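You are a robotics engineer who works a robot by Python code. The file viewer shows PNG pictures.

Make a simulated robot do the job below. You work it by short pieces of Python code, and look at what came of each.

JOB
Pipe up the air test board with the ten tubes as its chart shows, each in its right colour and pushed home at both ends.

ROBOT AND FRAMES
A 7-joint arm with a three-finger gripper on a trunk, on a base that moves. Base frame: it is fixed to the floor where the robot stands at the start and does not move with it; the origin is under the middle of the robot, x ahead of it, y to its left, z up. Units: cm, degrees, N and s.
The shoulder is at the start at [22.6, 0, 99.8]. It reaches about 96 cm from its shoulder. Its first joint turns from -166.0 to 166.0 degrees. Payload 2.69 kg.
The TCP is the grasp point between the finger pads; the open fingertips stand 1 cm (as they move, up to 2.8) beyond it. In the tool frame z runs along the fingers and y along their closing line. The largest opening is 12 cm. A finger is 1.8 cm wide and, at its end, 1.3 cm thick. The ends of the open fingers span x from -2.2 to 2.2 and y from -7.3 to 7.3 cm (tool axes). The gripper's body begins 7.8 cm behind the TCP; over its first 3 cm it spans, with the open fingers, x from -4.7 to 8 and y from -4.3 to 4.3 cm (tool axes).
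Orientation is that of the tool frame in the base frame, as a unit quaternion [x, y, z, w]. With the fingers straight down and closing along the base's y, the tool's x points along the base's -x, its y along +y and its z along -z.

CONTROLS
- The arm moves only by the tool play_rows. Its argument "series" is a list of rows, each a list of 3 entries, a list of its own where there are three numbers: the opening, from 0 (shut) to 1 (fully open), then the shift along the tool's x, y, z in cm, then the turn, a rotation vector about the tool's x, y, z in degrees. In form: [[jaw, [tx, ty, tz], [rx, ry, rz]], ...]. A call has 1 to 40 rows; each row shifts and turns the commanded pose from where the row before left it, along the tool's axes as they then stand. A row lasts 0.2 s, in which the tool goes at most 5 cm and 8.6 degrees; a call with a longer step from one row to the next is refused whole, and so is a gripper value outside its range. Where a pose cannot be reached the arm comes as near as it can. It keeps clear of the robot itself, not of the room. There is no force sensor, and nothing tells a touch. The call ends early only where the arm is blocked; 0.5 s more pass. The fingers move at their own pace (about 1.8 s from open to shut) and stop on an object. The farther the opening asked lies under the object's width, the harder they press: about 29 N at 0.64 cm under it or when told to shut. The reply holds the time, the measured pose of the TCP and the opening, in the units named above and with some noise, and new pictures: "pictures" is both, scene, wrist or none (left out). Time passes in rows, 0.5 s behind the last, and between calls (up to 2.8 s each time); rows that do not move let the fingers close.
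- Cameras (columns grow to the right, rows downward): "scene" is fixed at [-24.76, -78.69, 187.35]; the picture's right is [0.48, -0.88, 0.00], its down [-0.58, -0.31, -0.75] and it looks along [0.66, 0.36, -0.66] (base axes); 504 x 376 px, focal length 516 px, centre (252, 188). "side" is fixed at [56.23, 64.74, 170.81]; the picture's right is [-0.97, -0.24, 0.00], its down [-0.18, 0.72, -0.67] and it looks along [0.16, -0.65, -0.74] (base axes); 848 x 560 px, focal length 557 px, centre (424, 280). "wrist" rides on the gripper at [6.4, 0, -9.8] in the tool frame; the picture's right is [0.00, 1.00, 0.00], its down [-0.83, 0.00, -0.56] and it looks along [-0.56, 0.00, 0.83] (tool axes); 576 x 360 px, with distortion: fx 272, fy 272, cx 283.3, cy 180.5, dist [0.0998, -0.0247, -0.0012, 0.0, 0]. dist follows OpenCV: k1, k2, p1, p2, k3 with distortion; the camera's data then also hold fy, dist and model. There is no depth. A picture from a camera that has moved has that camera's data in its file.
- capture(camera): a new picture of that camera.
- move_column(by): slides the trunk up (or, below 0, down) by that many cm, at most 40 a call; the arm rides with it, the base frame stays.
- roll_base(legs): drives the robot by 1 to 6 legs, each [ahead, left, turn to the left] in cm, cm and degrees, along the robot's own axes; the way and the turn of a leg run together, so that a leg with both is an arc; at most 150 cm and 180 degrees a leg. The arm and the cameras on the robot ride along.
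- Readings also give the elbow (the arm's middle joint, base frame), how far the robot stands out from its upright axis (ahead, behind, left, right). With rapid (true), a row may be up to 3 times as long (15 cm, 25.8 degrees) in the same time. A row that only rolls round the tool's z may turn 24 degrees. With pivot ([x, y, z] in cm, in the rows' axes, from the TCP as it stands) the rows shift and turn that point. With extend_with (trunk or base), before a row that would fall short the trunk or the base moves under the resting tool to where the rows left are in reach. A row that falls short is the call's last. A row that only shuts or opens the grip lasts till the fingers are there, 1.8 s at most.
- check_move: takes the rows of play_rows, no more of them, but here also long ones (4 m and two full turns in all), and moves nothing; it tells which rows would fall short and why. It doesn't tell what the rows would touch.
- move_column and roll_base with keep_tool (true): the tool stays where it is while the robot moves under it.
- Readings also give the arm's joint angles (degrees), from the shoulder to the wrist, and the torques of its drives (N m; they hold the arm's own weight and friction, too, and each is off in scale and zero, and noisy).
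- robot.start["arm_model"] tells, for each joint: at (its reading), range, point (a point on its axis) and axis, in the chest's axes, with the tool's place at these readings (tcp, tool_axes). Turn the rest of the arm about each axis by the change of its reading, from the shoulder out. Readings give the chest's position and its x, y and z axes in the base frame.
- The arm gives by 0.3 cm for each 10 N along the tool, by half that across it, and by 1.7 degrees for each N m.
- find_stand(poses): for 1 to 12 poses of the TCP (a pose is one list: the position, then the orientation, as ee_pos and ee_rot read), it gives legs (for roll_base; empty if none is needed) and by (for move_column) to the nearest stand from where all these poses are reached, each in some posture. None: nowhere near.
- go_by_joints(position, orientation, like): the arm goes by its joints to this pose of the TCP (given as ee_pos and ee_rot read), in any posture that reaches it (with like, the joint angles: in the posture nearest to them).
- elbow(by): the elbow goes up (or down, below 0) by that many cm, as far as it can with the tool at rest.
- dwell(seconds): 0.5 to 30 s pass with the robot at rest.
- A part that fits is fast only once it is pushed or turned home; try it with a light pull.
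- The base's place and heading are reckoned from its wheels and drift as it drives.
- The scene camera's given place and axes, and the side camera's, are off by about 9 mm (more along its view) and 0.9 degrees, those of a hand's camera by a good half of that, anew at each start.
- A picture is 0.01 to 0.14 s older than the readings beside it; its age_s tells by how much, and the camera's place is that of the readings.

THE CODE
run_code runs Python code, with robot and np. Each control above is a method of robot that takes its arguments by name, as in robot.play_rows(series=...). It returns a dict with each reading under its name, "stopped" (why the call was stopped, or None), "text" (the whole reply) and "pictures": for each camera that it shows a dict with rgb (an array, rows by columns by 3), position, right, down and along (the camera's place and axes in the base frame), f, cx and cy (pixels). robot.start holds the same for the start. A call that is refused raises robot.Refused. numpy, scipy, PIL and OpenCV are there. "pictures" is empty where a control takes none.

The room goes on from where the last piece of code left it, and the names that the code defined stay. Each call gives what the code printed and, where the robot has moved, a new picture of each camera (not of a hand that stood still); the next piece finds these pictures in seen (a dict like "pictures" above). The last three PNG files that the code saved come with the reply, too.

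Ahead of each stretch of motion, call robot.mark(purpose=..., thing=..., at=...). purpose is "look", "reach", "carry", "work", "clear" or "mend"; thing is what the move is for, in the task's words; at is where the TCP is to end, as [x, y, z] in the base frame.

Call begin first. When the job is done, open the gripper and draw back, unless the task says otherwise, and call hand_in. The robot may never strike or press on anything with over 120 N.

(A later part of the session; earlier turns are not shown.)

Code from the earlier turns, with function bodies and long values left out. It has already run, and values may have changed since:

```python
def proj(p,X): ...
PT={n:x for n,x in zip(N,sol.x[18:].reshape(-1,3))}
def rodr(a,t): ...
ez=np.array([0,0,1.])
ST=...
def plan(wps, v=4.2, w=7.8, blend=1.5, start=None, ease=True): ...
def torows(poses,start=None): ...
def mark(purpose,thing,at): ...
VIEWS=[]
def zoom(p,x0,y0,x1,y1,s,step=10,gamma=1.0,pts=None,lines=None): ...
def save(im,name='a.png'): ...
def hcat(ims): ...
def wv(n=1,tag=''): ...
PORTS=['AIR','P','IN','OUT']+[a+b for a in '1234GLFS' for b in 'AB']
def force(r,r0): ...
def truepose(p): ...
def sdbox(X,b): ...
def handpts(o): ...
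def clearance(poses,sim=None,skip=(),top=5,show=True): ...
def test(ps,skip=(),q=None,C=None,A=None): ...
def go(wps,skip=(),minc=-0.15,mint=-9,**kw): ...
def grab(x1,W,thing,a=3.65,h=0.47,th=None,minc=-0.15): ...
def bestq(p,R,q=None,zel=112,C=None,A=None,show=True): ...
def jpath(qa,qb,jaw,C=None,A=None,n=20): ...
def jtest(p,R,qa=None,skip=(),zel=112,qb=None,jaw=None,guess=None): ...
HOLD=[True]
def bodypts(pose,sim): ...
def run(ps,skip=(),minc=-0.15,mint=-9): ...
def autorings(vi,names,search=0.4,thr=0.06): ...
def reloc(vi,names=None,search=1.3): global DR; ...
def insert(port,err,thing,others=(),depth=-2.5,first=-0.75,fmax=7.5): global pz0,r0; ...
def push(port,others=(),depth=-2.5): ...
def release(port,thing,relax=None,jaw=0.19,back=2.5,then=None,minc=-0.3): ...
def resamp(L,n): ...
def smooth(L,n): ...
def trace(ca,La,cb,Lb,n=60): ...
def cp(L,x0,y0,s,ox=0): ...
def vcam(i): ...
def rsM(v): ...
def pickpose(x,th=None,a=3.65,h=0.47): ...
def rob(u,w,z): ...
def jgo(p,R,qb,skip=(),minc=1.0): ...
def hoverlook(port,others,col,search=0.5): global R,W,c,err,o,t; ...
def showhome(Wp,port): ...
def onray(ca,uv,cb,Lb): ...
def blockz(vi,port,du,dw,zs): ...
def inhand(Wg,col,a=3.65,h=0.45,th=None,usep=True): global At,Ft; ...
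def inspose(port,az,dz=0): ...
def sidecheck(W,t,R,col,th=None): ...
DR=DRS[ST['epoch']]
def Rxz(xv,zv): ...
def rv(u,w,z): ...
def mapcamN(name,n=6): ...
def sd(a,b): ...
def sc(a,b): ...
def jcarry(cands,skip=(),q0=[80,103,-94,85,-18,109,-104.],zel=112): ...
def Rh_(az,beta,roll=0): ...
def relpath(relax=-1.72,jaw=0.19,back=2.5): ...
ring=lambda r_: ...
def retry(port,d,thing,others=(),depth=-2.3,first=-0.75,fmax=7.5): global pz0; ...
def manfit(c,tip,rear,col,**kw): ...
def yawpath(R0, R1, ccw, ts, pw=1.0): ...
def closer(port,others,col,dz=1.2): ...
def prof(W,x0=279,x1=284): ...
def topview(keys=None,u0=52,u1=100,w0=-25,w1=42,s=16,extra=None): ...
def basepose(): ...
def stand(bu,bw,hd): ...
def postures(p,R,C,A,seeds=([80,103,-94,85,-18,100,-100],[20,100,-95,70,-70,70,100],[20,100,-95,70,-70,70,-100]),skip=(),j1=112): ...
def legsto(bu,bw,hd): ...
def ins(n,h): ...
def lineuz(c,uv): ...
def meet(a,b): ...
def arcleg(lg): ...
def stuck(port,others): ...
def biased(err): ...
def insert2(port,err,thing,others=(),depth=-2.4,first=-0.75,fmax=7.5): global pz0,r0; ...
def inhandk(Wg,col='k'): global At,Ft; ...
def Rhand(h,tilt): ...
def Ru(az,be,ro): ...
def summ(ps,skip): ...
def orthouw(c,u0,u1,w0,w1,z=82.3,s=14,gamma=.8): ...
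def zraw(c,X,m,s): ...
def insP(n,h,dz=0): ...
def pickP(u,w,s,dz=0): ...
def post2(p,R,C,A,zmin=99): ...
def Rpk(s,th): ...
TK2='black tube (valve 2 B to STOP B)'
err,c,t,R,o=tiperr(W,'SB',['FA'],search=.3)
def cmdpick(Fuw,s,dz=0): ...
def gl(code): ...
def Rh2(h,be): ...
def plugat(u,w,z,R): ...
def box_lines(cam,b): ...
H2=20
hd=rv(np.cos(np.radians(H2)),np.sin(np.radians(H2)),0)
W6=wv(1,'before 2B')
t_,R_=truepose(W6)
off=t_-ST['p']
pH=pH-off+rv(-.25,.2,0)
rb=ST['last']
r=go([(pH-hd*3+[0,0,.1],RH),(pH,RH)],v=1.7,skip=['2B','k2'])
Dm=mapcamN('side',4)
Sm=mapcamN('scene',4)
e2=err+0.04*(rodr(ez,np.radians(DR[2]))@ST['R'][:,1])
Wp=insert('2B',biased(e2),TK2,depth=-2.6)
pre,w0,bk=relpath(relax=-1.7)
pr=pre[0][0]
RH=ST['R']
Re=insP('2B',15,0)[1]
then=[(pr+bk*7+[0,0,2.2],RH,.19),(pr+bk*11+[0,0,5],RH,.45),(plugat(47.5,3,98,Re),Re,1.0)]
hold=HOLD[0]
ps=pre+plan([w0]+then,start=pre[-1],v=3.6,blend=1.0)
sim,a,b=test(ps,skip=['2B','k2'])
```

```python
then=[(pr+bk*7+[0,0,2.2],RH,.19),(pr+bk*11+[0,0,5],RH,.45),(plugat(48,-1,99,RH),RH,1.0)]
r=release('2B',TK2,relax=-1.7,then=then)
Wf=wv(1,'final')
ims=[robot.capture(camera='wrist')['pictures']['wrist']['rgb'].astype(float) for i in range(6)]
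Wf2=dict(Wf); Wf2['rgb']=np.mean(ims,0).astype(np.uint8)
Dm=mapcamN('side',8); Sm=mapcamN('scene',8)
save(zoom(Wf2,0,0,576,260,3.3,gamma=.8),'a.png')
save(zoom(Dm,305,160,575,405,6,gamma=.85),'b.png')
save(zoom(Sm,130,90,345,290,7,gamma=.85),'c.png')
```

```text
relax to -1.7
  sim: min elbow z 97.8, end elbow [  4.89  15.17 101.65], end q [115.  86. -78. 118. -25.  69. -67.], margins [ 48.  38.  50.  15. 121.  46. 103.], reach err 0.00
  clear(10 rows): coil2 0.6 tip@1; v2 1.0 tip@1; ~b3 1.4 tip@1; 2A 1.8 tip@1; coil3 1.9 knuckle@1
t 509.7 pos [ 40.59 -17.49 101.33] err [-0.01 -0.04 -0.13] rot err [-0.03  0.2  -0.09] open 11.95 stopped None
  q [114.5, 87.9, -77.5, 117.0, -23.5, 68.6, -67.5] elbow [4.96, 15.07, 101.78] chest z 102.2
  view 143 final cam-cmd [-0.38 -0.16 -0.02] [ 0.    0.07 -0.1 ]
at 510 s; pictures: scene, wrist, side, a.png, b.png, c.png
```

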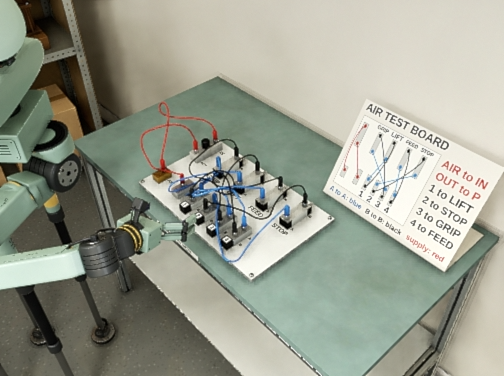

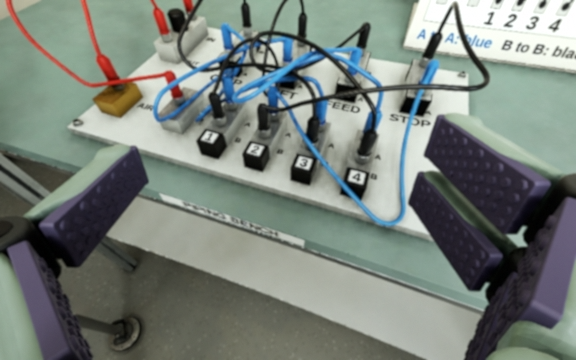

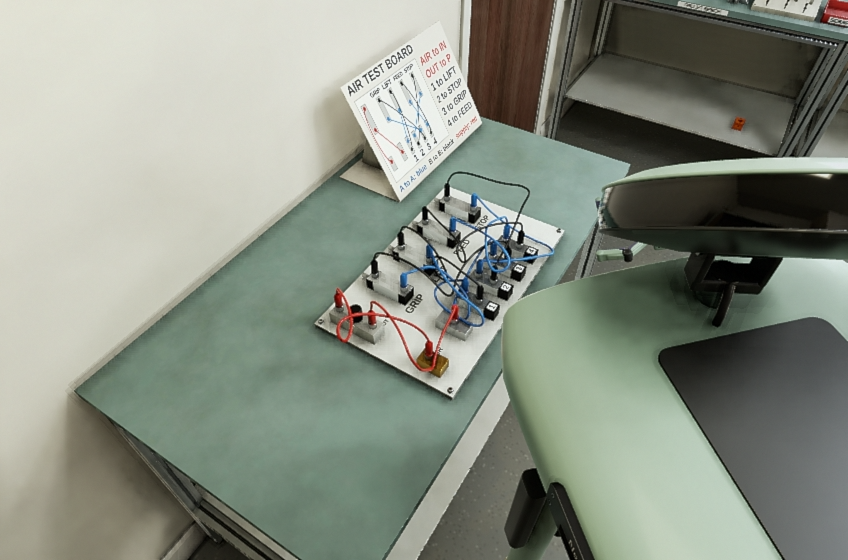

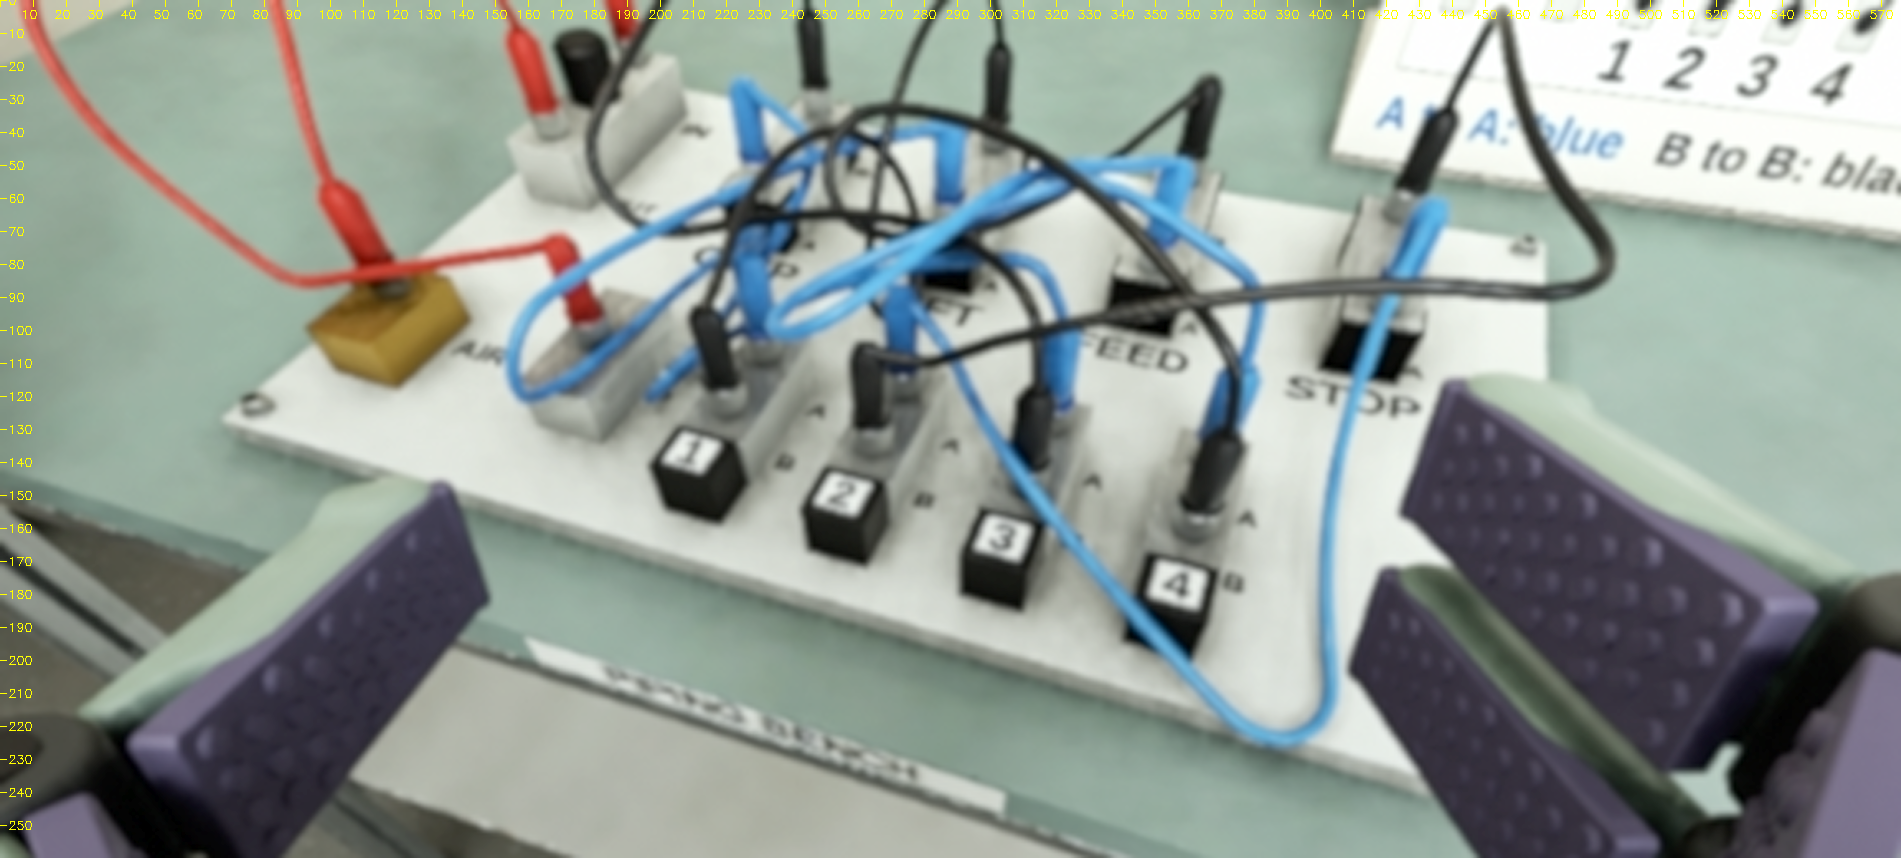

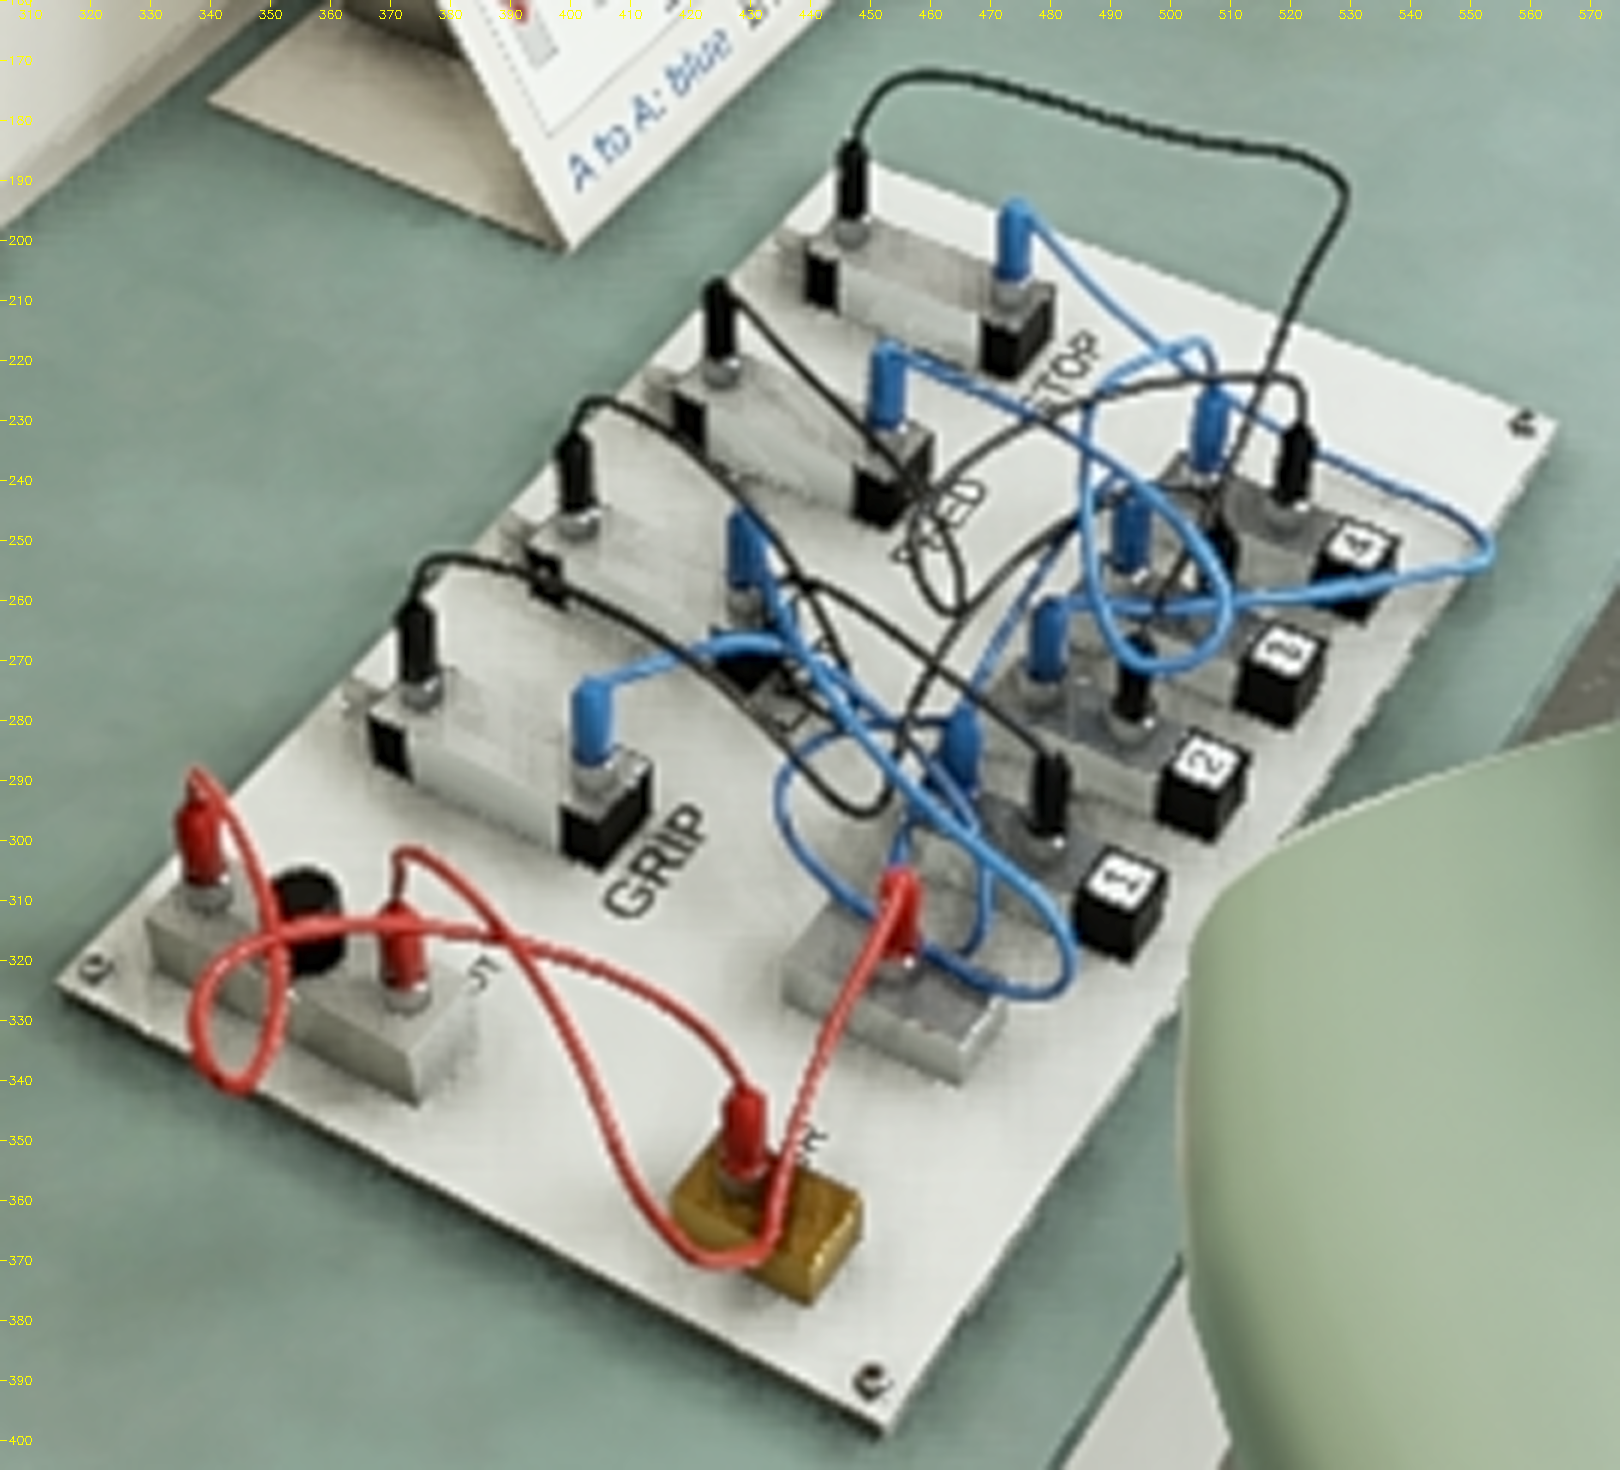

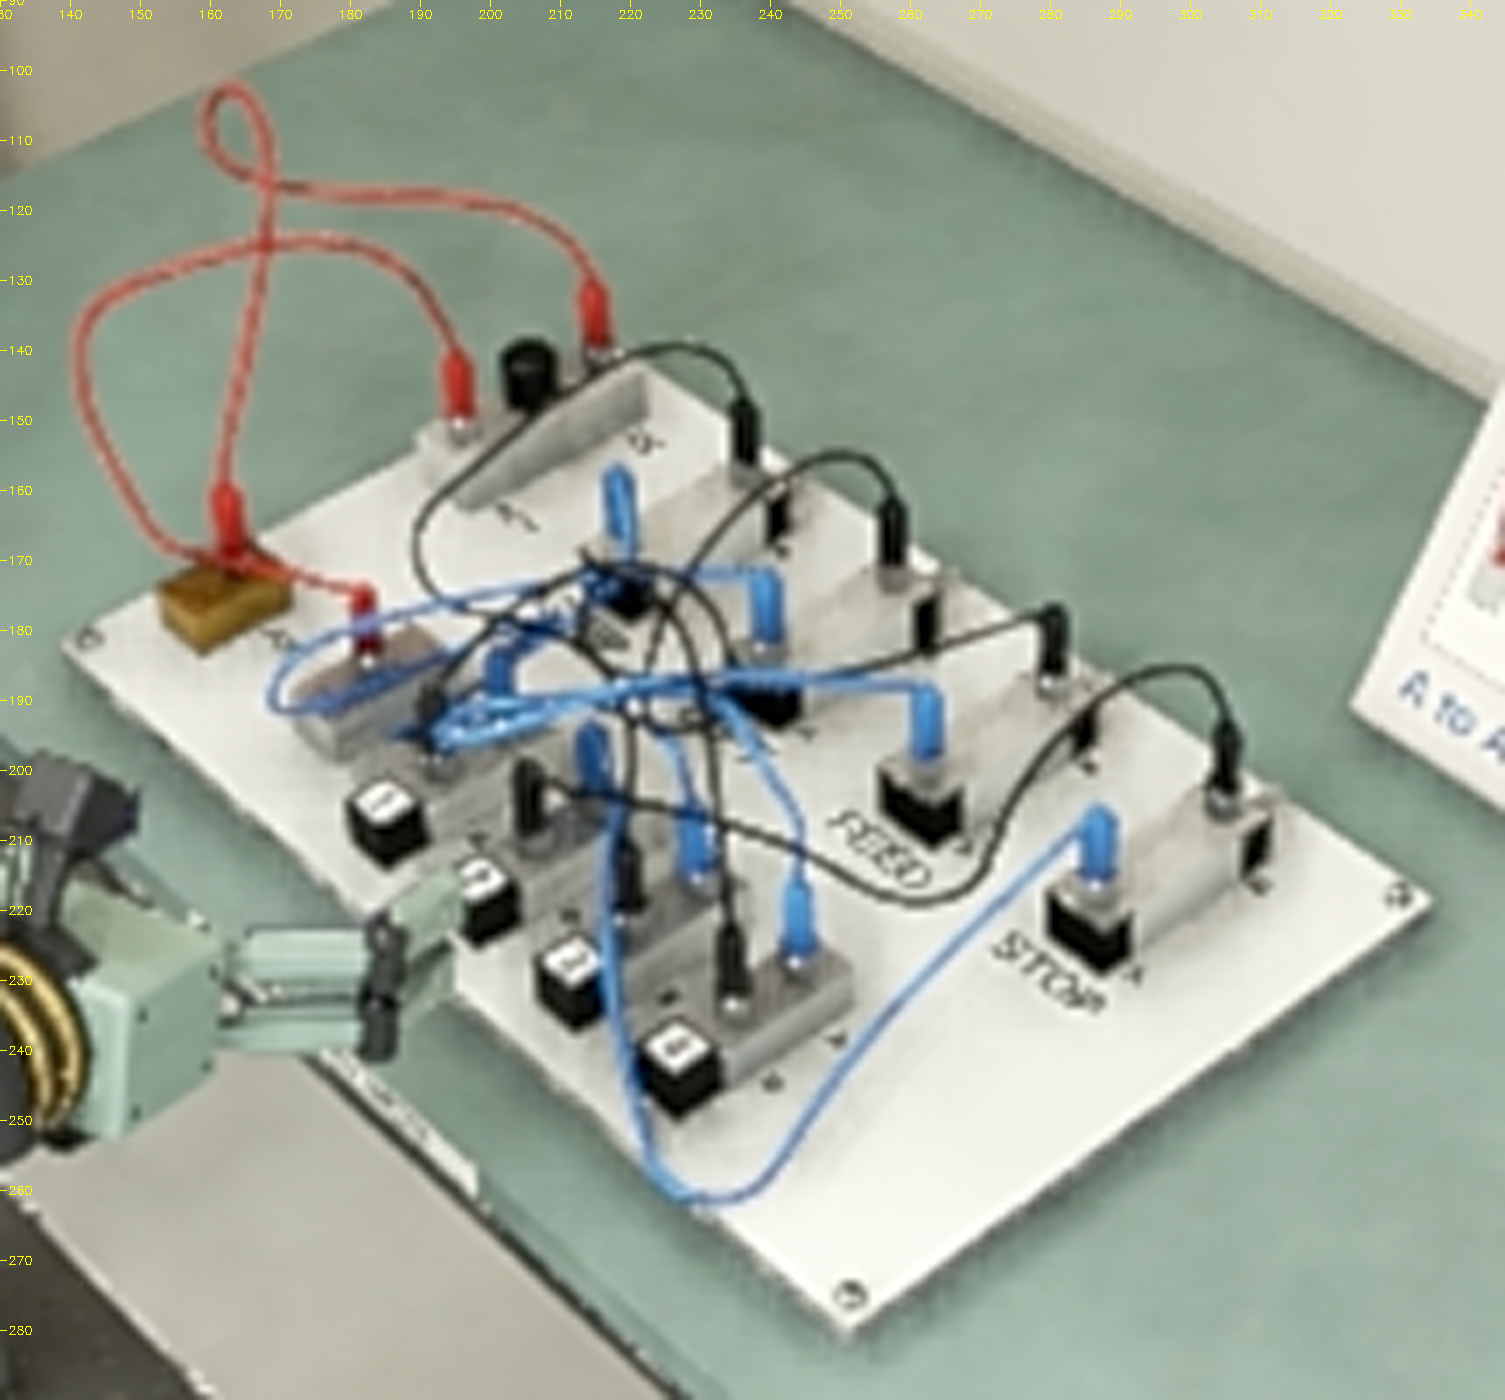

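```python
from PIL import Image, ImageDraw
def tiles(cam,hw,s):
    T=[]
    for n in PORTS:
        u=proj(cam,PT[n]+[0,0,1.0])[0]; H_,W_=cam['rgb'].shape[:2]
        x0=int(np.clip(u[0]-hw,0,W_-2*hw)); y0=int(np.clip(u[1]-hw*1.4,0,H_-int(2.8*hw)))
        im=Image.fromarray((255*(cam['rgb'][y0:y0+int(2.8*hw),x0:x0+2*hw]/255.)**.75).astype(np.uint8)).resize((2*hw*s,int(2.8*hw)*s),Image.BICUBIC); d=ImageDraw.Draw(im); d.text((3,3),n,fill=(255,255,0))
        for z in (0,3.1):
            q=(proj(cam,PT[n]+[0,0,z])[0]-[x0,y0]+.5)*s; d.line([q[0]-55,q[1],q[0]-40,q[1]],fill=(0,255,0),width=2); d.line([q[0]+40,q[1],q[0]+55,q[1]],fill=(0,255,0),width=2)
        T.append(np.array(im))
    return np.vstack([np.hstack(T[:10]),np.hstack(T[10:])])
Image.fromarray(tiles(Dm,9,10)).save('a.png')
save(zoom(VIEWS[129],395,0,576,230,5,gamma=1.2),'b.png')
save(hcat([zoom(Sm,320,95,504,275,5,gamma=1.2),zoom(Dm,335,15,490,205,5,gamma=1.2)]),'c.png')
```

```text
at 510 s; pictures: a.png, b.png, c.png
```

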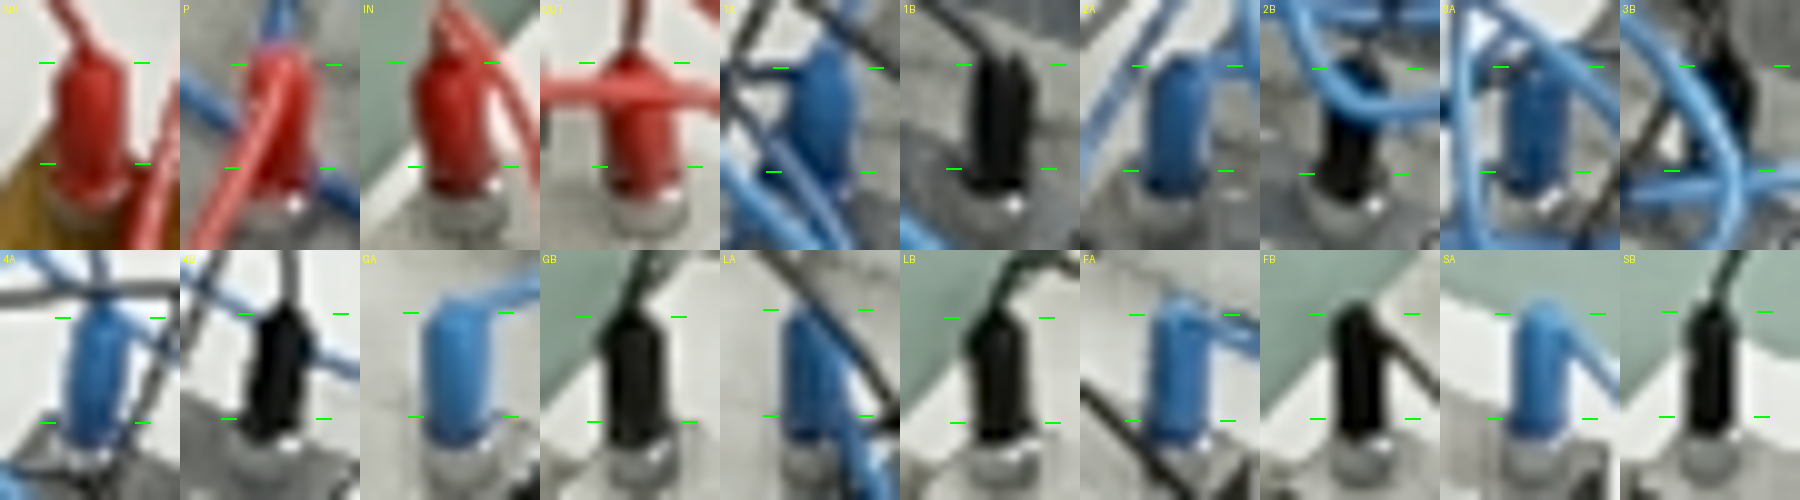

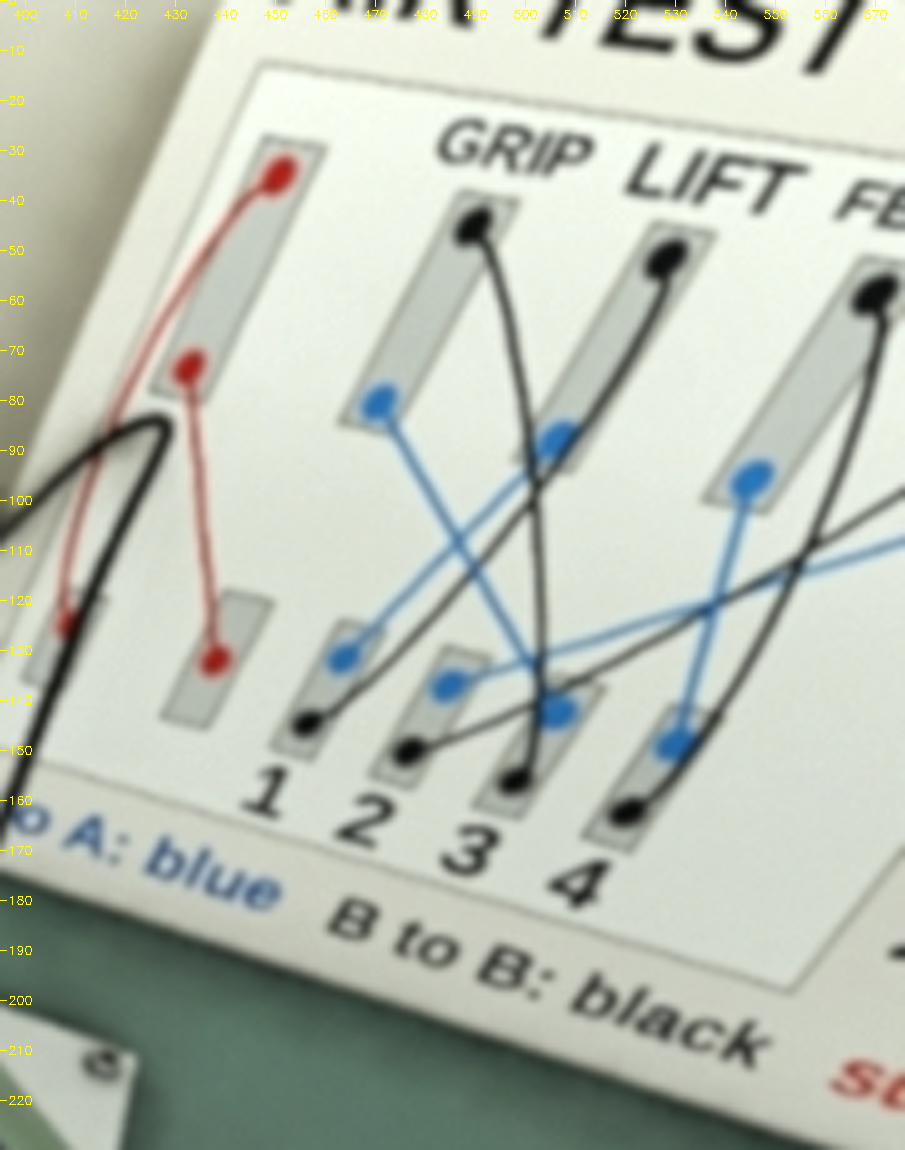

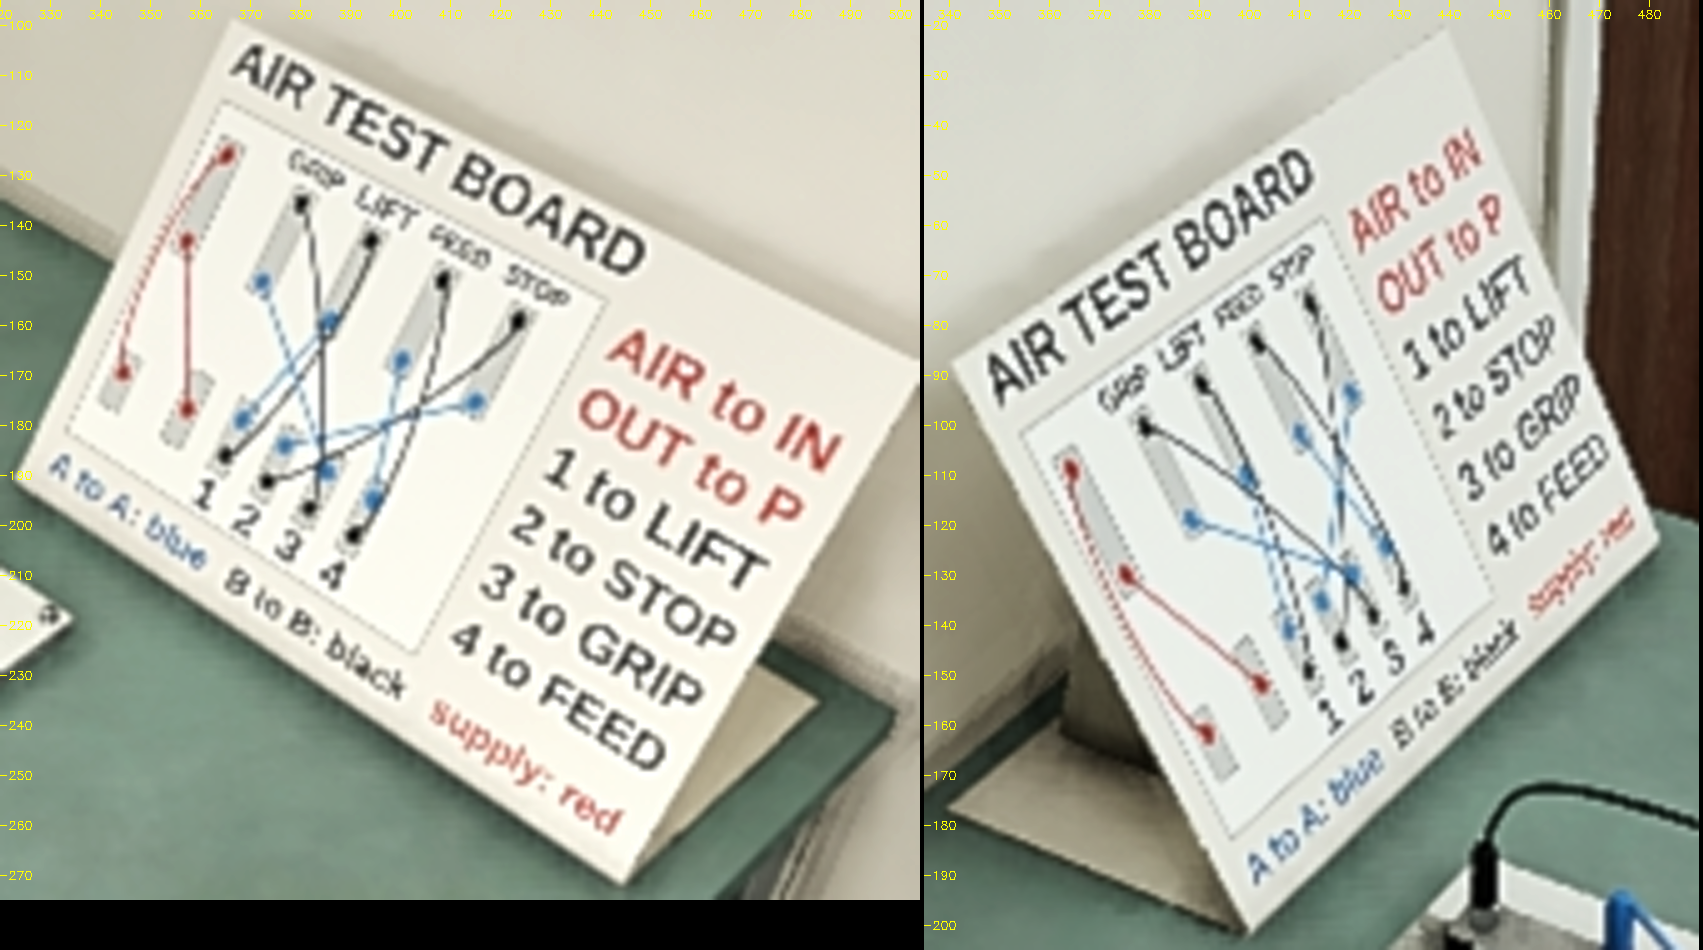

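Request:
hand_in()

```text
Handed in.
```

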